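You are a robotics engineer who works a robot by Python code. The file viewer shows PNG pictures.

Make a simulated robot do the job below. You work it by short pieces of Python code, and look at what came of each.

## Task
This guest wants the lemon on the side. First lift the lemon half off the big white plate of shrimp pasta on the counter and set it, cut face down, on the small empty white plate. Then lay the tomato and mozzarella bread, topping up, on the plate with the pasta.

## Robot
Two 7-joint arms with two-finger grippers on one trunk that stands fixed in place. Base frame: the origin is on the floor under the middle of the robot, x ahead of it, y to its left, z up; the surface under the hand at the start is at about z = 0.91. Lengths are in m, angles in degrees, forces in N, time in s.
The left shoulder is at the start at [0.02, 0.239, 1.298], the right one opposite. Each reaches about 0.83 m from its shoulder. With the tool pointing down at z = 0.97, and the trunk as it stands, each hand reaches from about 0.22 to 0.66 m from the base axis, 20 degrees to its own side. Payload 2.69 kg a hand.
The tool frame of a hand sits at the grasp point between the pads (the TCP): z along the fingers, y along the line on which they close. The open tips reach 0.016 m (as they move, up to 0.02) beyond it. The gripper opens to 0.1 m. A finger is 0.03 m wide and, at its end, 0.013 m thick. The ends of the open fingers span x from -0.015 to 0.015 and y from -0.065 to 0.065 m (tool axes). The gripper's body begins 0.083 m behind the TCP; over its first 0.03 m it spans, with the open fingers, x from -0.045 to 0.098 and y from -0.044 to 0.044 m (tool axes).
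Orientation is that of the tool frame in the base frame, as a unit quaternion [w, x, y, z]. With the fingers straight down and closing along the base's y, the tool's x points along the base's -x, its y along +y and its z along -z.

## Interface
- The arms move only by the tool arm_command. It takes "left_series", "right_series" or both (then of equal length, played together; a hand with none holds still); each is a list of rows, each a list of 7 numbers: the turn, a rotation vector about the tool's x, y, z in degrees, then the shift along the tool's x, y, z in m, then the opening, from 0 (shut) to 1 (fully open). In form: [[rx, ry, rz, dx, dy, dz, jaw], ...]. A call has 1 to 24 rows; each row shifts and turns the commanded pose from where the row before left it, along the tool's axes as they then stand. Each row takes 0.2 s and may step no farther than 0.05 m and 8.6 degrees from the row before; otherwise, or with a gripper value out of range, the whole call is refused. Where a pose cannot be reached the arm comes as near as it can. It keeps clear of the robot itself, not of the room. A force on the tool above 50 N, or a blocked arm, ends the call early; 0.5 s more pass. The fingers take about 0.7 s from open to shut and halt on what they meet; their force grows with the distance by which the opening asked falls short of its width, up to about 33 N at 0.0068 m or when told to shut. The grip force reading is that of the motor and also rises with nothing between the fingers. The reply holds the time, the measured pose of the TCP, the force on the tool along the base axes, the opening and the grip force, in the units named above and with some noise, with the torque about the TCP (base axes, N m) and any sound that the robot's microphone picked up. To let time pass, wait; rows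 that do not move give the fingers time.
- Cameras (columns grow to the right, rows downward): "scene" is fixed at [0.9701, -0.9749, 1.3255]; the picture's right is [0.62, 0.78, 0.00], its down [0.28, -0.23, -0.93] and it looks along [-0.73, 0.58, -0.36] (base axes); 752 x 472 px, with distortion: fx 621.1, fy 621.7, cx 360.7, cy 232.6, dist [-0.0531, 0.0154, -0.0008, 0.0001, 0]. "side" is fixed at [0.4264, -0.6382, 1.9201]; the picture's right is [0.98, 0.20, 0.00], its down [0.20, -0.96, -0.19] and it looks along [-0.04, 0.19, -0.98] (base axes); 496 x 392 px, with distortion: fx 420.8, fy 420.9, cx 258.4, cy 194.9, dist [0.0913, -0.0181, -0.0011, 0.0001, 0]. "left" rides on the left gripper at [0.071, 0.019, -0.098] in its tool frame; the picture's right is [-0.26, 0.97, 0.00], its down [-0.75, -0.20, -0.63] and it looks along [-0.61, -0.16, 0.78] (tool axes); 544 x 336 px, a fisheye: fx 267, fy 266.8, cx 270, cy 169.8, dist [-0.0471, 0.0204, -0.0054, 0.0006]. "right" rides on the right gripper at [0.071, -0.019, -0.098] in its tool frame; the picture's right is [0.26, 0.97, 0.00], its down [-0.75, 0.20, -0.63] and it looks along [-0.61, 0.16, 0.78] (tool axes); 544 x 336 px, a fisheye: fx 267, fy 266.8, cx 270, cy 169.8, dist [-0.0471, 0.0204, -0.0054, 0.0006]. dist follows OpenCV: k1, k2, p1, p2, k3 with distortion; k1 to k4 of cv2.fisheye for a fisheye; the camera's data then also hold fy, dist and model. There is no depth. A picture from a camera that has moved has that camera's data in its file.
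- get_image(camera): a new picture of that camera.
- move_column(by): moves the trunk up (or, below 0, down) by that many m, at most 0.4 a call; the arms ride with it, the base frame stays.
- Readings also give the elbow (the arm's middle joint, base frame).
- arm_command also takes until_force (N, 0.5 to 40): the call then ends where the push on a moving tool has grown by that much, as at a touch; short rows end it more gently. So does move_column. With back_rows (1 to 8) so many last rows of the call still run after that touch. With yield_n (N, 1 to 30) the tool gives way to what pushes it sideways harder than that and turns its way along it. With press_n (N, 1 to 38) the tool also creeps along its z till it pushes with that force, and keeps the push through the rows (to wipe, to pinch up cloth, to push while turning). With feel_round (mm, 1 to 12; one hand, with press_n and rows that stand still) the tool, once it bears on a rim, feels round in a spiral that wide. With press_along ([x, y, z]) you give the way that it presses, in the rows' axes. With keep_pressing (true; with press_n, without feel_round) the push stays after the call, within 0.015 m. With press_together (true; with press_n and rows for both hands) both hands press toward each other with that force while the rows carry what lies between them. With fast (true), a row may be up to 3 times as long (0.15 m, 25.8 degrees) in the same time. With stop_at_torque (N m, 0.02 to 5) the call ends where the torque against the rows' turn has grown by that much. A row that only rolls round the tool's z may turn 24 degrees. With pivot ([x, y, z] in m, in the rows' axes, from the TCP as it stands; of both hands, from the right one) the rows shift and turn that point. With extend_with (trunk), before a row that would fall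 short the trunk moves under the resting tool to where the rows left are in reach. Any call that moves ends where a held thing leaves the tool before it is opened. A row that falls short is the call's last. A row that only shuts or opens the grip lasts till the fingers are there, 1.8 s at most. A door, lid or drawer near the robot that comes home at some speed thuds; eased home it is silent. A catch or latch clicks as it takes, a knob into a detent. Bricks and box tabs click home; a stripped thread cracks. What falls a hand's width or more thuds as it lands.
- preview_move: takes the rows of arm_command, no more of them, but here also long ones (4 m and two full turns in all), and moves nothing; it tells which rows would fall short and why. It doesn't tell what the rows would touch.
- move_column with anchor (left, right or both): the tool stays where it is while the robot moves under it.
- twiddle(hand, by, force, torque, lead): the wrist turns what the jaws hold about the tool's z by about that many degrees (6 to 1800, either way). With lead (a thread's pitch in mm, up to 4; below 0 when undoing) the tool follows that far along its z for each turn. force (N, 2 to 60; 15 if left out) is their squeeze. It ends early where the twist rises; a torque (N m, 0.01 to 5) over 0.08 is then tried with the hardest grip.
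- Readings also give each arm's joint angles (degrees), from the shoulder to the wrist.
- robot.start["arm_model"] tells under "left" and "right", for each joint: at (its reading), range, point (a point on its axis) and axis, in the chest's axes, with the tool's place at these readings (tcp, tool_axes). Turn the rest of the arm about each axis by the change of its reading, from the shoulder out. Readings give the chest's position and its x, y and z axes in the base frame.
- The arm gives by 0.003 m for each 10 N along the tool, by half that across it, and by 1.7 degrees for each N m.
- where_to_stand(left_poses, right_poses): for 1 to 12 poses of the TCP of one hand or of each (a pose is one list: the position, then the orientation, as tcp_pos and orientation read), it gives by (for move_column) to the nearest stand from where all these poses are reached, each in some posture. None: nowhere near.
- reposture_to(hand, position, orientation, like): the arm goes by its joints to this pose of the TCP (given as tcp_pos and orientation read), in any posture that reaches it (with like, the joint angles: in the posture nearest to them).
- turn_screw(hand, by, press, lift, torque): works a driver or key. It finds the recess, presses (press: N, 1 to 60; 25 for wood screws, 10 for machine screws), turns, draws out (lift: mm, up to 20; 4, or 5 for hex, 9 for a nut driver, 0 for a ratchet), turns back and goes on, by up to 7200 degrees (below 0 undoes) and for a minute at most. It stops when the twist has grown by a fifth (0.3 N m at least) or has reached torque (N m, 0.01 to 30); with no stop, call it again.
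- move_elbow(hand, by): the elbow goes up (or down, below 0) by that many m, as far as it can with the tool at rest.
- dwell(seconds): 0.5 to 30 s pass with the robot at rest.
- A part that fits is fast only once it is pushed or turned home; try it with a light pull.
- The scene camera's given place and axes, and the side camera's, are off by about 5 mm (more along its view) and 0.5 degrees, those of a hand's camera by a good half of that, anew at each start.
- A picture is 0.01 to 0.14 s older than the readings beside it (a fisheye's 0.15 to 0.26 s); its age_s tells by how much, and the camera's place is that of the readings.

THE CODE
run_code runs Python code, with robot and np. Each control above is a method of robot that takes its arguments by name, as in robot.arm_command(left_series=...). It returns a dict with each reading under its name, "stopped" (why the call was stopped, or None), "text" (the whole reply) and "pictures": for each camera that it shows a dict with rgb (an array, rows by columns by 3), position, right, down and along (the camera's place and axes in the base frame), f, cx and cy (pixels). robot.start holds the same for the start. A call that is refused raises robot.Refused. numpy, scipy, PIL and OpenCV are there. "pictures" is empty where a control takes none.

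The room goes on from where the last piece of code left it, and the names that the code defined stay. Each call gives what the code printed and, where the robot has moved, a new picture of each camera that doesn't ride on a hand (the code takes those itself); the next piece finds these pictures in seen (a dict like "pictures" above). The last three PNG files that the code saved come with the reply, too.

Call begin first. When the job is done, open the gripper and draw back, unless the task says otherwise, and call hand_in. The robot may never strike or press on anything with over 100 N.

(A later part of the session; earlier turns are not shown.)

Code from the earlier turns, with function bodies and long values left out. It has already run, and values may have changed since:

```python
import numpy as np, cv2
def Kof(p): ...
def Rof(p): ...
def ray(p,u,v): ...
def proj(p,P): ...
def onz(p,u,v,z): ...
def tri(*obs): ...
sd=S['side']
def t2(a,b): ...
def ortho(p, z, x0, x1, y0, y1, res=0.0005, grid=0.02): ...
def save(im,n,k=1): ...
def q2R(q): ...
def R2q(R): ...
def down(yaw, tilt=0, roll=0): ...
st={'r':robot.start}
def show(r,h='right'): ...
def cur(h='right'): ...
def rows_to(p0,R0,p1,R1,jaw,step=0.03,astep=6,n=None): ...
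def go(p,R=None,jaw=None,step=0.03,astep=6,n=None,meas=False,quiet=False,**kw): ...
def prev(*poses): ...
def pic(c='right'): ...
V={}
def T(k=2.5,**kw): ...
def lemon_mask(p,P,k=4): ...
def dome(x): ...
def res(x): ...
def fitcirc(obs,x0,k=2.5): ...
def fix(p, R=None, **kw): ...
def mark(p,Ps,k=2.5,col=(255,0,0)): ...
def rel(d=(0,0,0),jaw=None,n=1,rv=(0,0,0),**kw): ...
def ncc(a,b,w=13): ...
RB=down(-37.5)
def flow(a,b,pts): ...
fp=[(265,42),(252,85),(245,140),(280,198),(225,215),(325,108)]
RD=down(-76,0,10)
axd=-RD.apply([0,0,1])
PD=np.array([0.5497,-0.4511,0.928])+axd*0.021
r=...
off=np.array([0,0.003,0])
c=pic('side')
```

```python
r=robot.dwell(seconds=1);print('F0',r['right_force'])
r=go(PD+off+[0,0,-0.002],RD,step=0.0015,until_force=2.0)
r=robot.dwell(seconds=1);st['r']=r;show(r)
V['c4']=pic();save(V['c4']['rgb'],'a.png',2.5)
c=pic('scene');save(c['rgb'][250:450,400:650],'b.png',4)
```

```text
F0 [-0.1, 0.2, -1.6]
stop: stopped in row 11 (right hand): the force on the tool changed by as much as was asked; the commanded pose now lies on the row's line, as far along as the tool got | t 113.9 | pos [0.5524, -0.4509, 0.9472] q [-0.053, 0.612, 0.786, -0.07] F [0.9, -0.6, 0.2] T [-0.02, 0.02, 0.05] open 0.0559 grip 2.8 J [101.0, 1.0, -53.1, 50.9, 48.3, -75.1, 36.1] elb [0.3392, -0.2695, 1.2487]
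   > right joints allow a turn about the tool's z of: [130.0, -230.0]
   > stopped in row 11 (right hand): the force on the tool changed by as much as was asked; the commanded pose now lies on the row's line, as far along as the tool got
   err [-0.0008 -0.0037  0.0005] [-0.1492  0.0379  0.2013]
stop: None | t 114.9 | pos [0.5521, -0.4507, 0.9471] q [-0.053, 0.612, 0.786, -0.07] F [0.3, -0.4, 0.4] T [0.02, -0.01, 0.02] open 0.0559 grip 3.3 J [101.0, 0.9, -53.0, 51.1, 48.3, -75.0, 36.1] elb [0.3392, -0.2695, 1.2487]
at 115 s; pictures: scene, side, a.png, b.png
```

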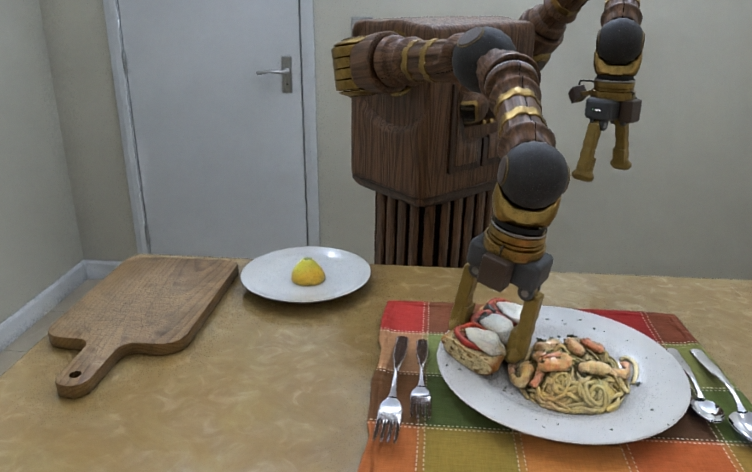

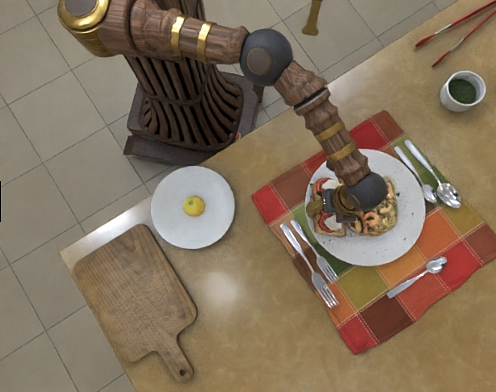

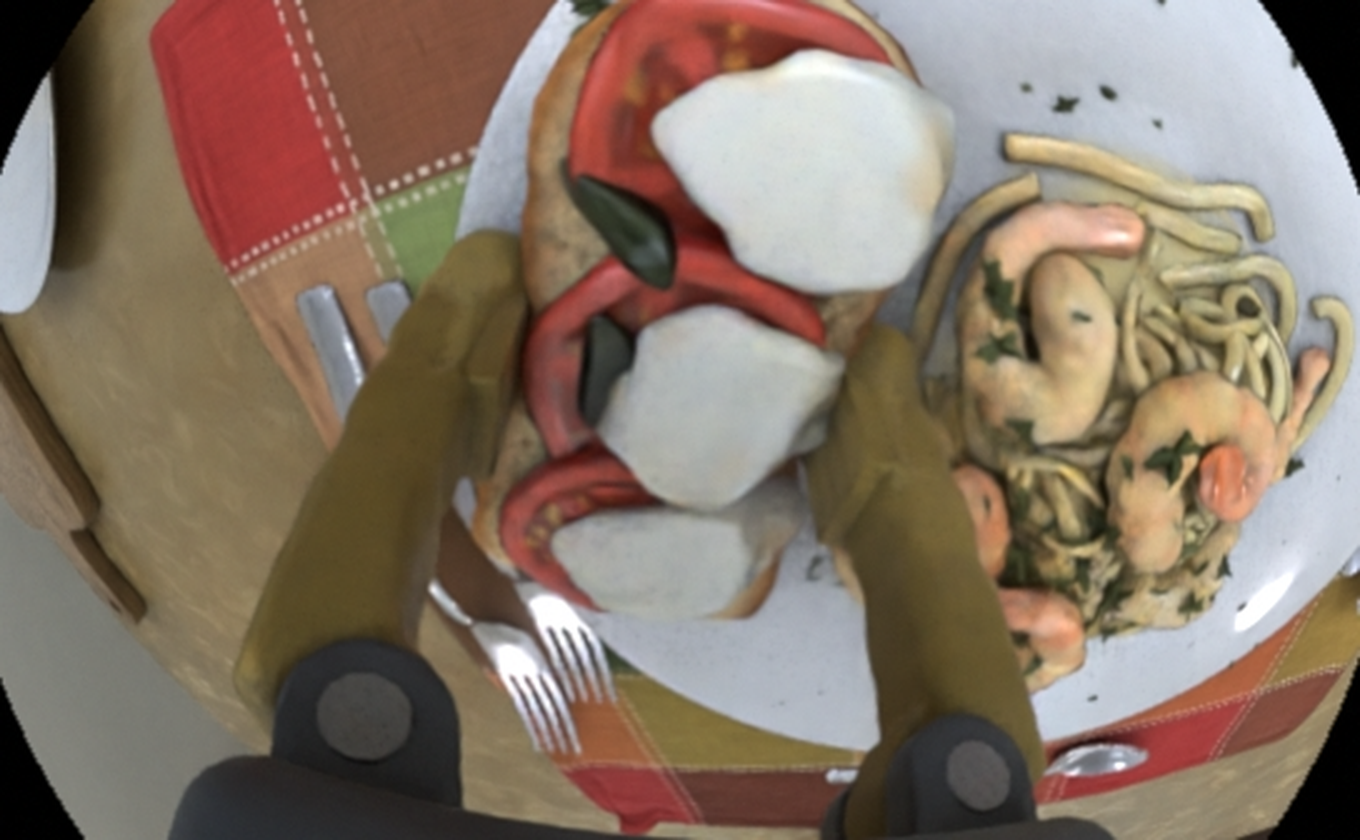

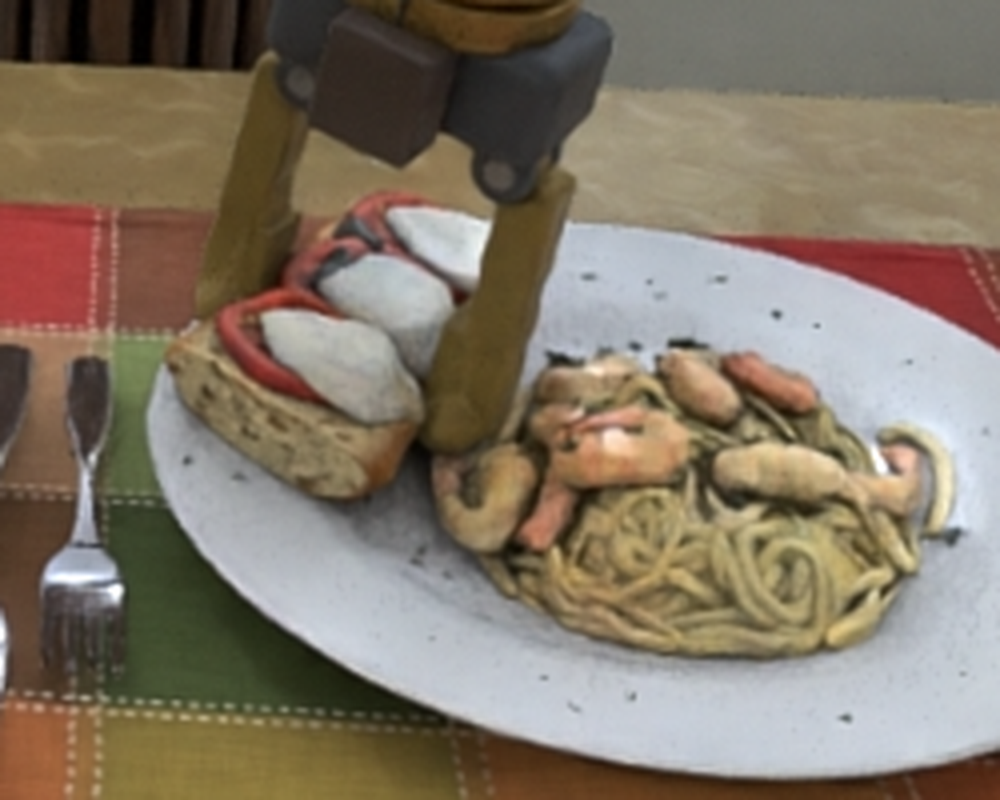

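```python
for j,d in((0.62,(0,0,-0.001)),(0.68,(0,-0.0005,-0.001)),(0.74,(0,-0.0005,-0.002))):
    r=rel(d,jaw=j,n=2,quiet=True);print(j,r['stopped'],r['right_opening'],r['right_grip_force'],r['right_force'],r['right_tcp_pos'])
r=robot.dwell(seconds=1);st['r']=r;show(r)
V['c5']=pic();save(V['c5']['rgb'],'a.png',2.5)
c=pic('scene');save(c['rgb'][250:450,400:650],'b.png',4)
```

```text
0.62 None 0.0622 0.7 [0.6, -0.1, 0.0] [0.5522, -0.4504, 0.9471]
0.68 None 0.0683 0.1 [0.1, 0.2, 0.0] [0.5524, -0.4496, 0.9486]
0.74 None 0.0741 0.0 [-0.6, 0.1, -0.3] [0.5517, -0.4504, 0.9514]
stop: None | t 118.1 | pos [0.5518, -0.4505, 0.9515] q [-0.055, 0.615, 0.783, -0.07] F [-0.4, 0.3, 0.0] T [0.04, -0.02, 0.02] open 0.0741 grip 0.1 J [101.4, 0.9, -53.1, 51.2, 48.1, -75.6, 36.5] elb [0.3406, -0.2661, 1.2478]
at 118 s; pictures: scene, side, a.png, b.png
```

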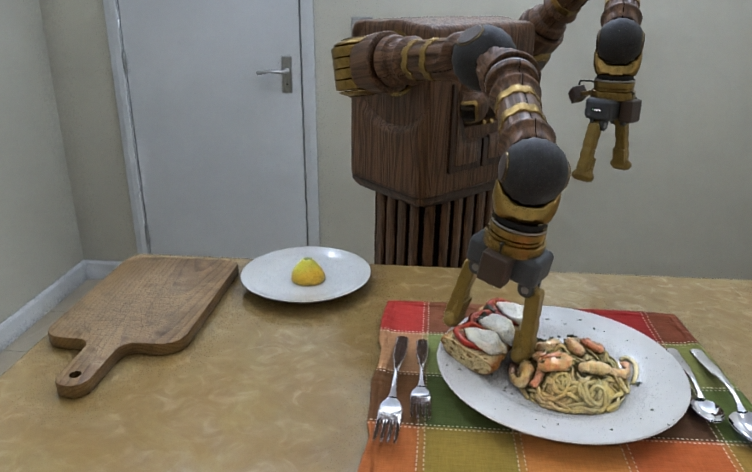

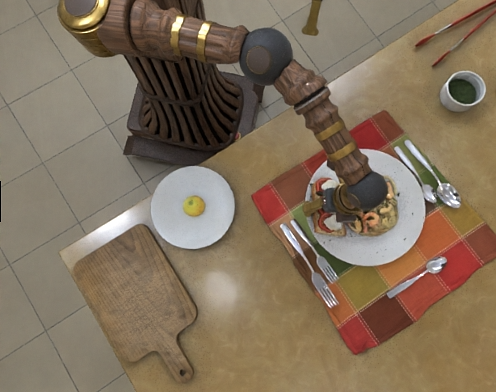

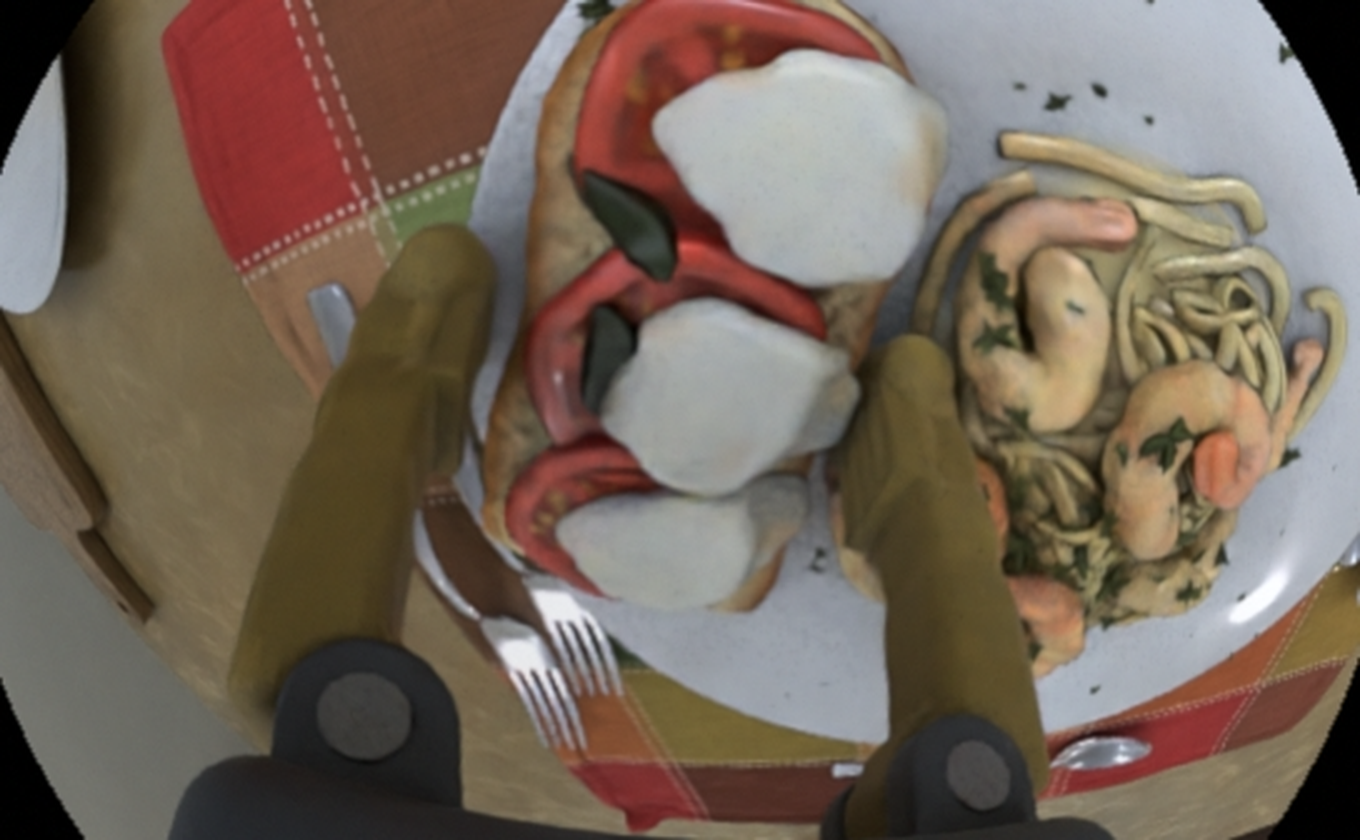

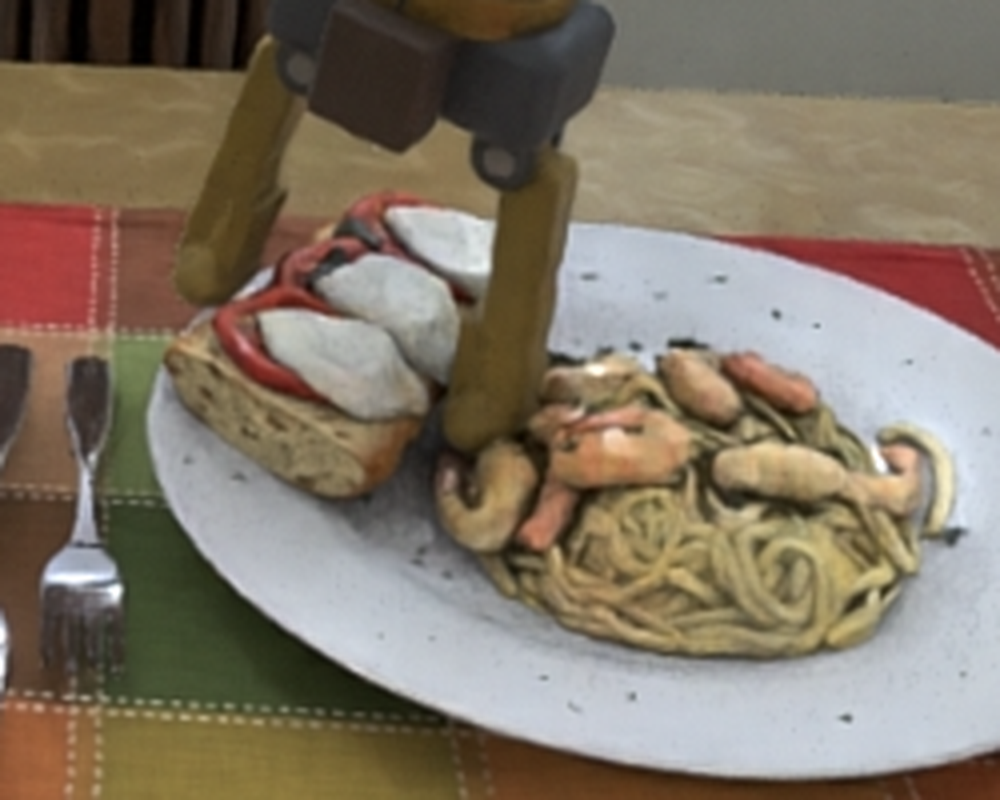

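```python
rel((0,0.0005,-0.012),jaw=0.78,n=4,quiet=True)
rel((0,0,-0.035),jaw=0.84,n=6,quiet=True)
go([0.52,-0.40,1.05],down(-60),jaw=1.0,step=0.015,quiet=True)
robot.dwell(seconds=0.5);V['e1']=pic();save(V['e1']['rgb'],'a.png',2.5)
go([0.36,-0.30,1.15],down(-10))
r=robot.dwell(seconds=3);st['r']=r;show(r)
c=pic('scene');d=pic('side')
save(c['rgb'][220:472,200:752],'b.png',2.6)
save(np.hstack([sd['rgb'],d['rgb']]),'c.png',1.7)
```

```text
stop: None | t 125.8 | pos [0.3605, -0.2984, 1.1497] q [0.002, 0.088, 0.996, -0.001] F [0.1, -1.3, -0.3] T [0.01, 0.01, 0.05] open 0.1 grip 0.0 J [167.8, -16.6, -23.5, 120.5, 24.7, -55.8, -24.8] elb [0.1132, -0.1579, 1.5005]
   > right joints allow a turn about the tool's z of: [20.0, -170.0]
   err [ 0.0005  0.0016 -0.0003] [-0.1341 -0.2183 -0.0983]
stop: None | t 128.8 | pos [0.3603, -0.2985, 1.1496] q [0.003, 0.088, 0.996, -0.001] F [0.5, -0.3, -0.1] T [0.01, 0.01, 0.02] open 0.1 grip 0.0 J [167.8, -16.6, -23.5, 120.6, 24.7, -55.8, -24.8] elb [0.1132, -0.1579, 1.5005]
at 129 s; pictures: scene, side, a.png, b.png, c.png
```

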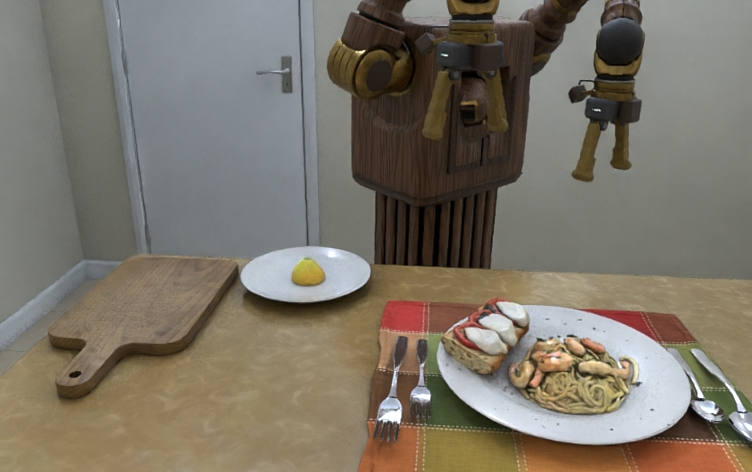

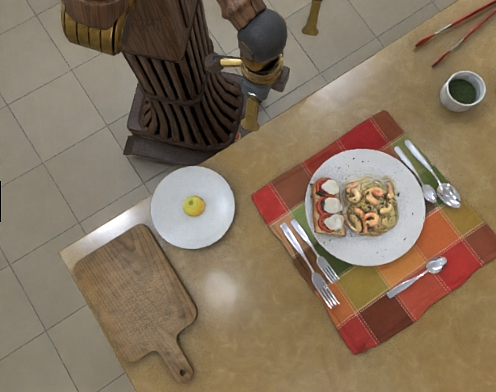

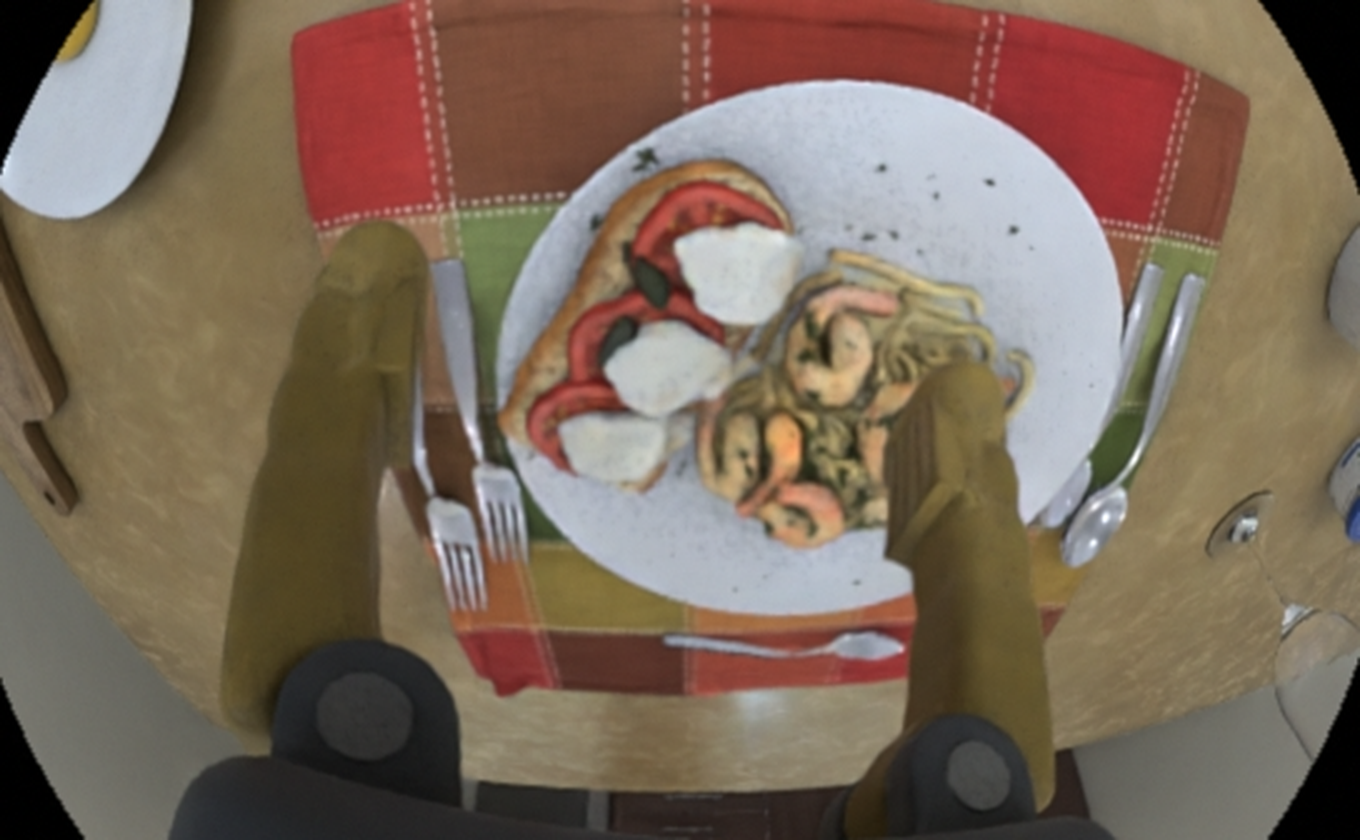

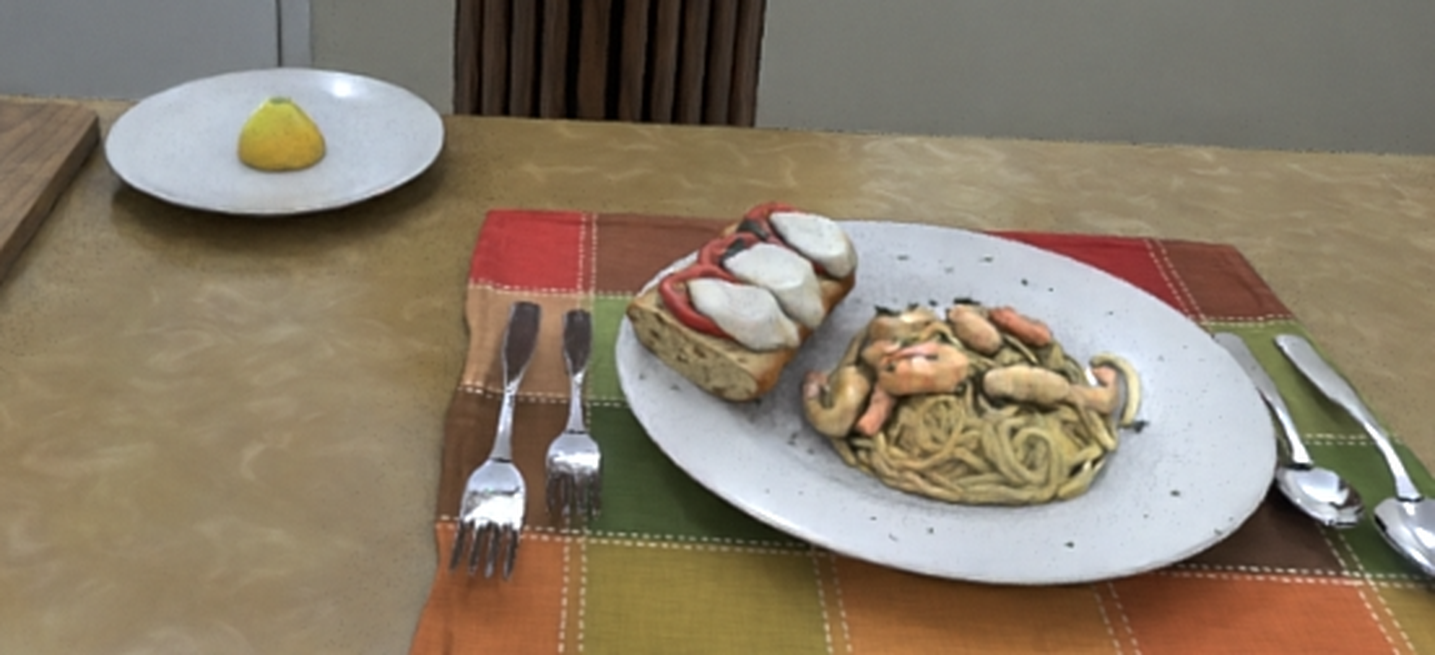

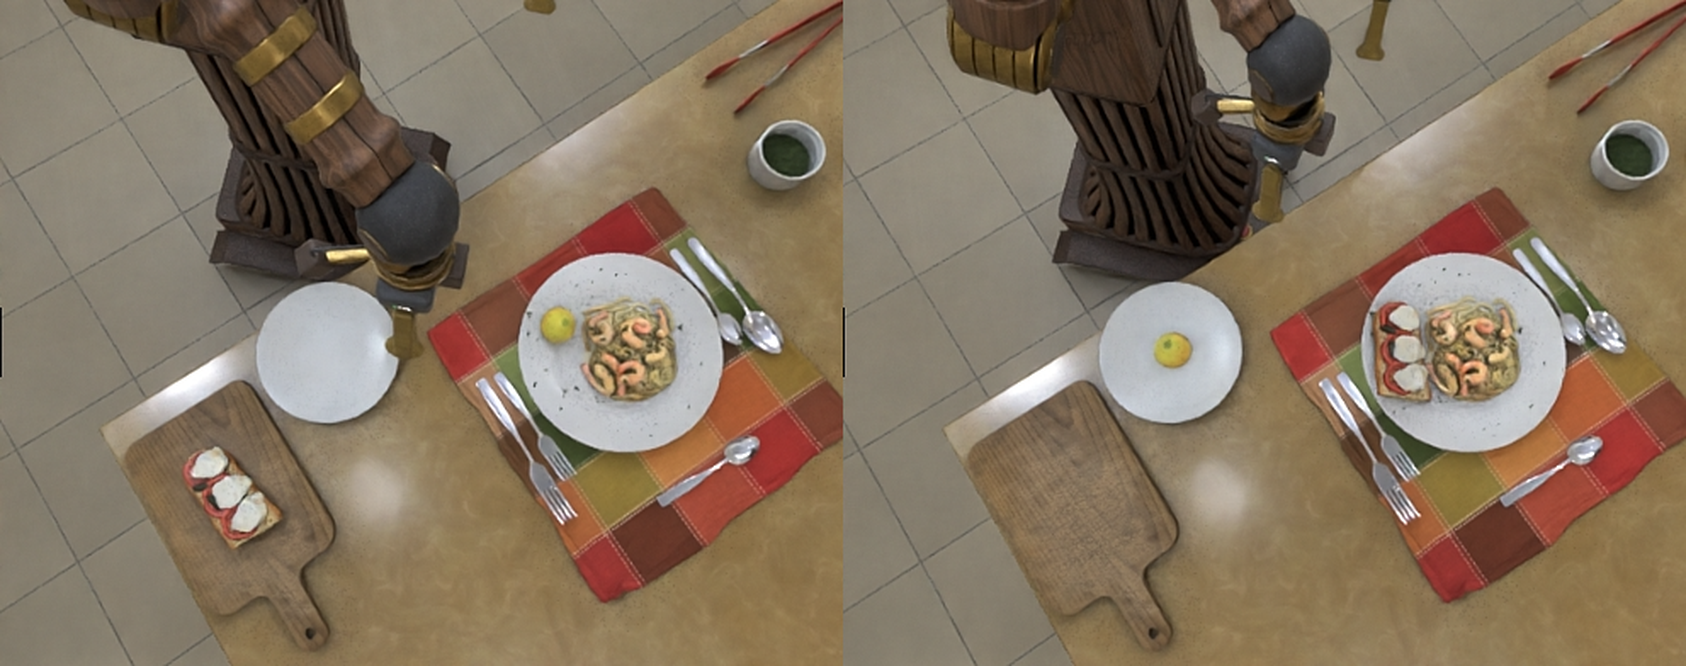

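Request:
hand_in()

```text
Handed in.
```

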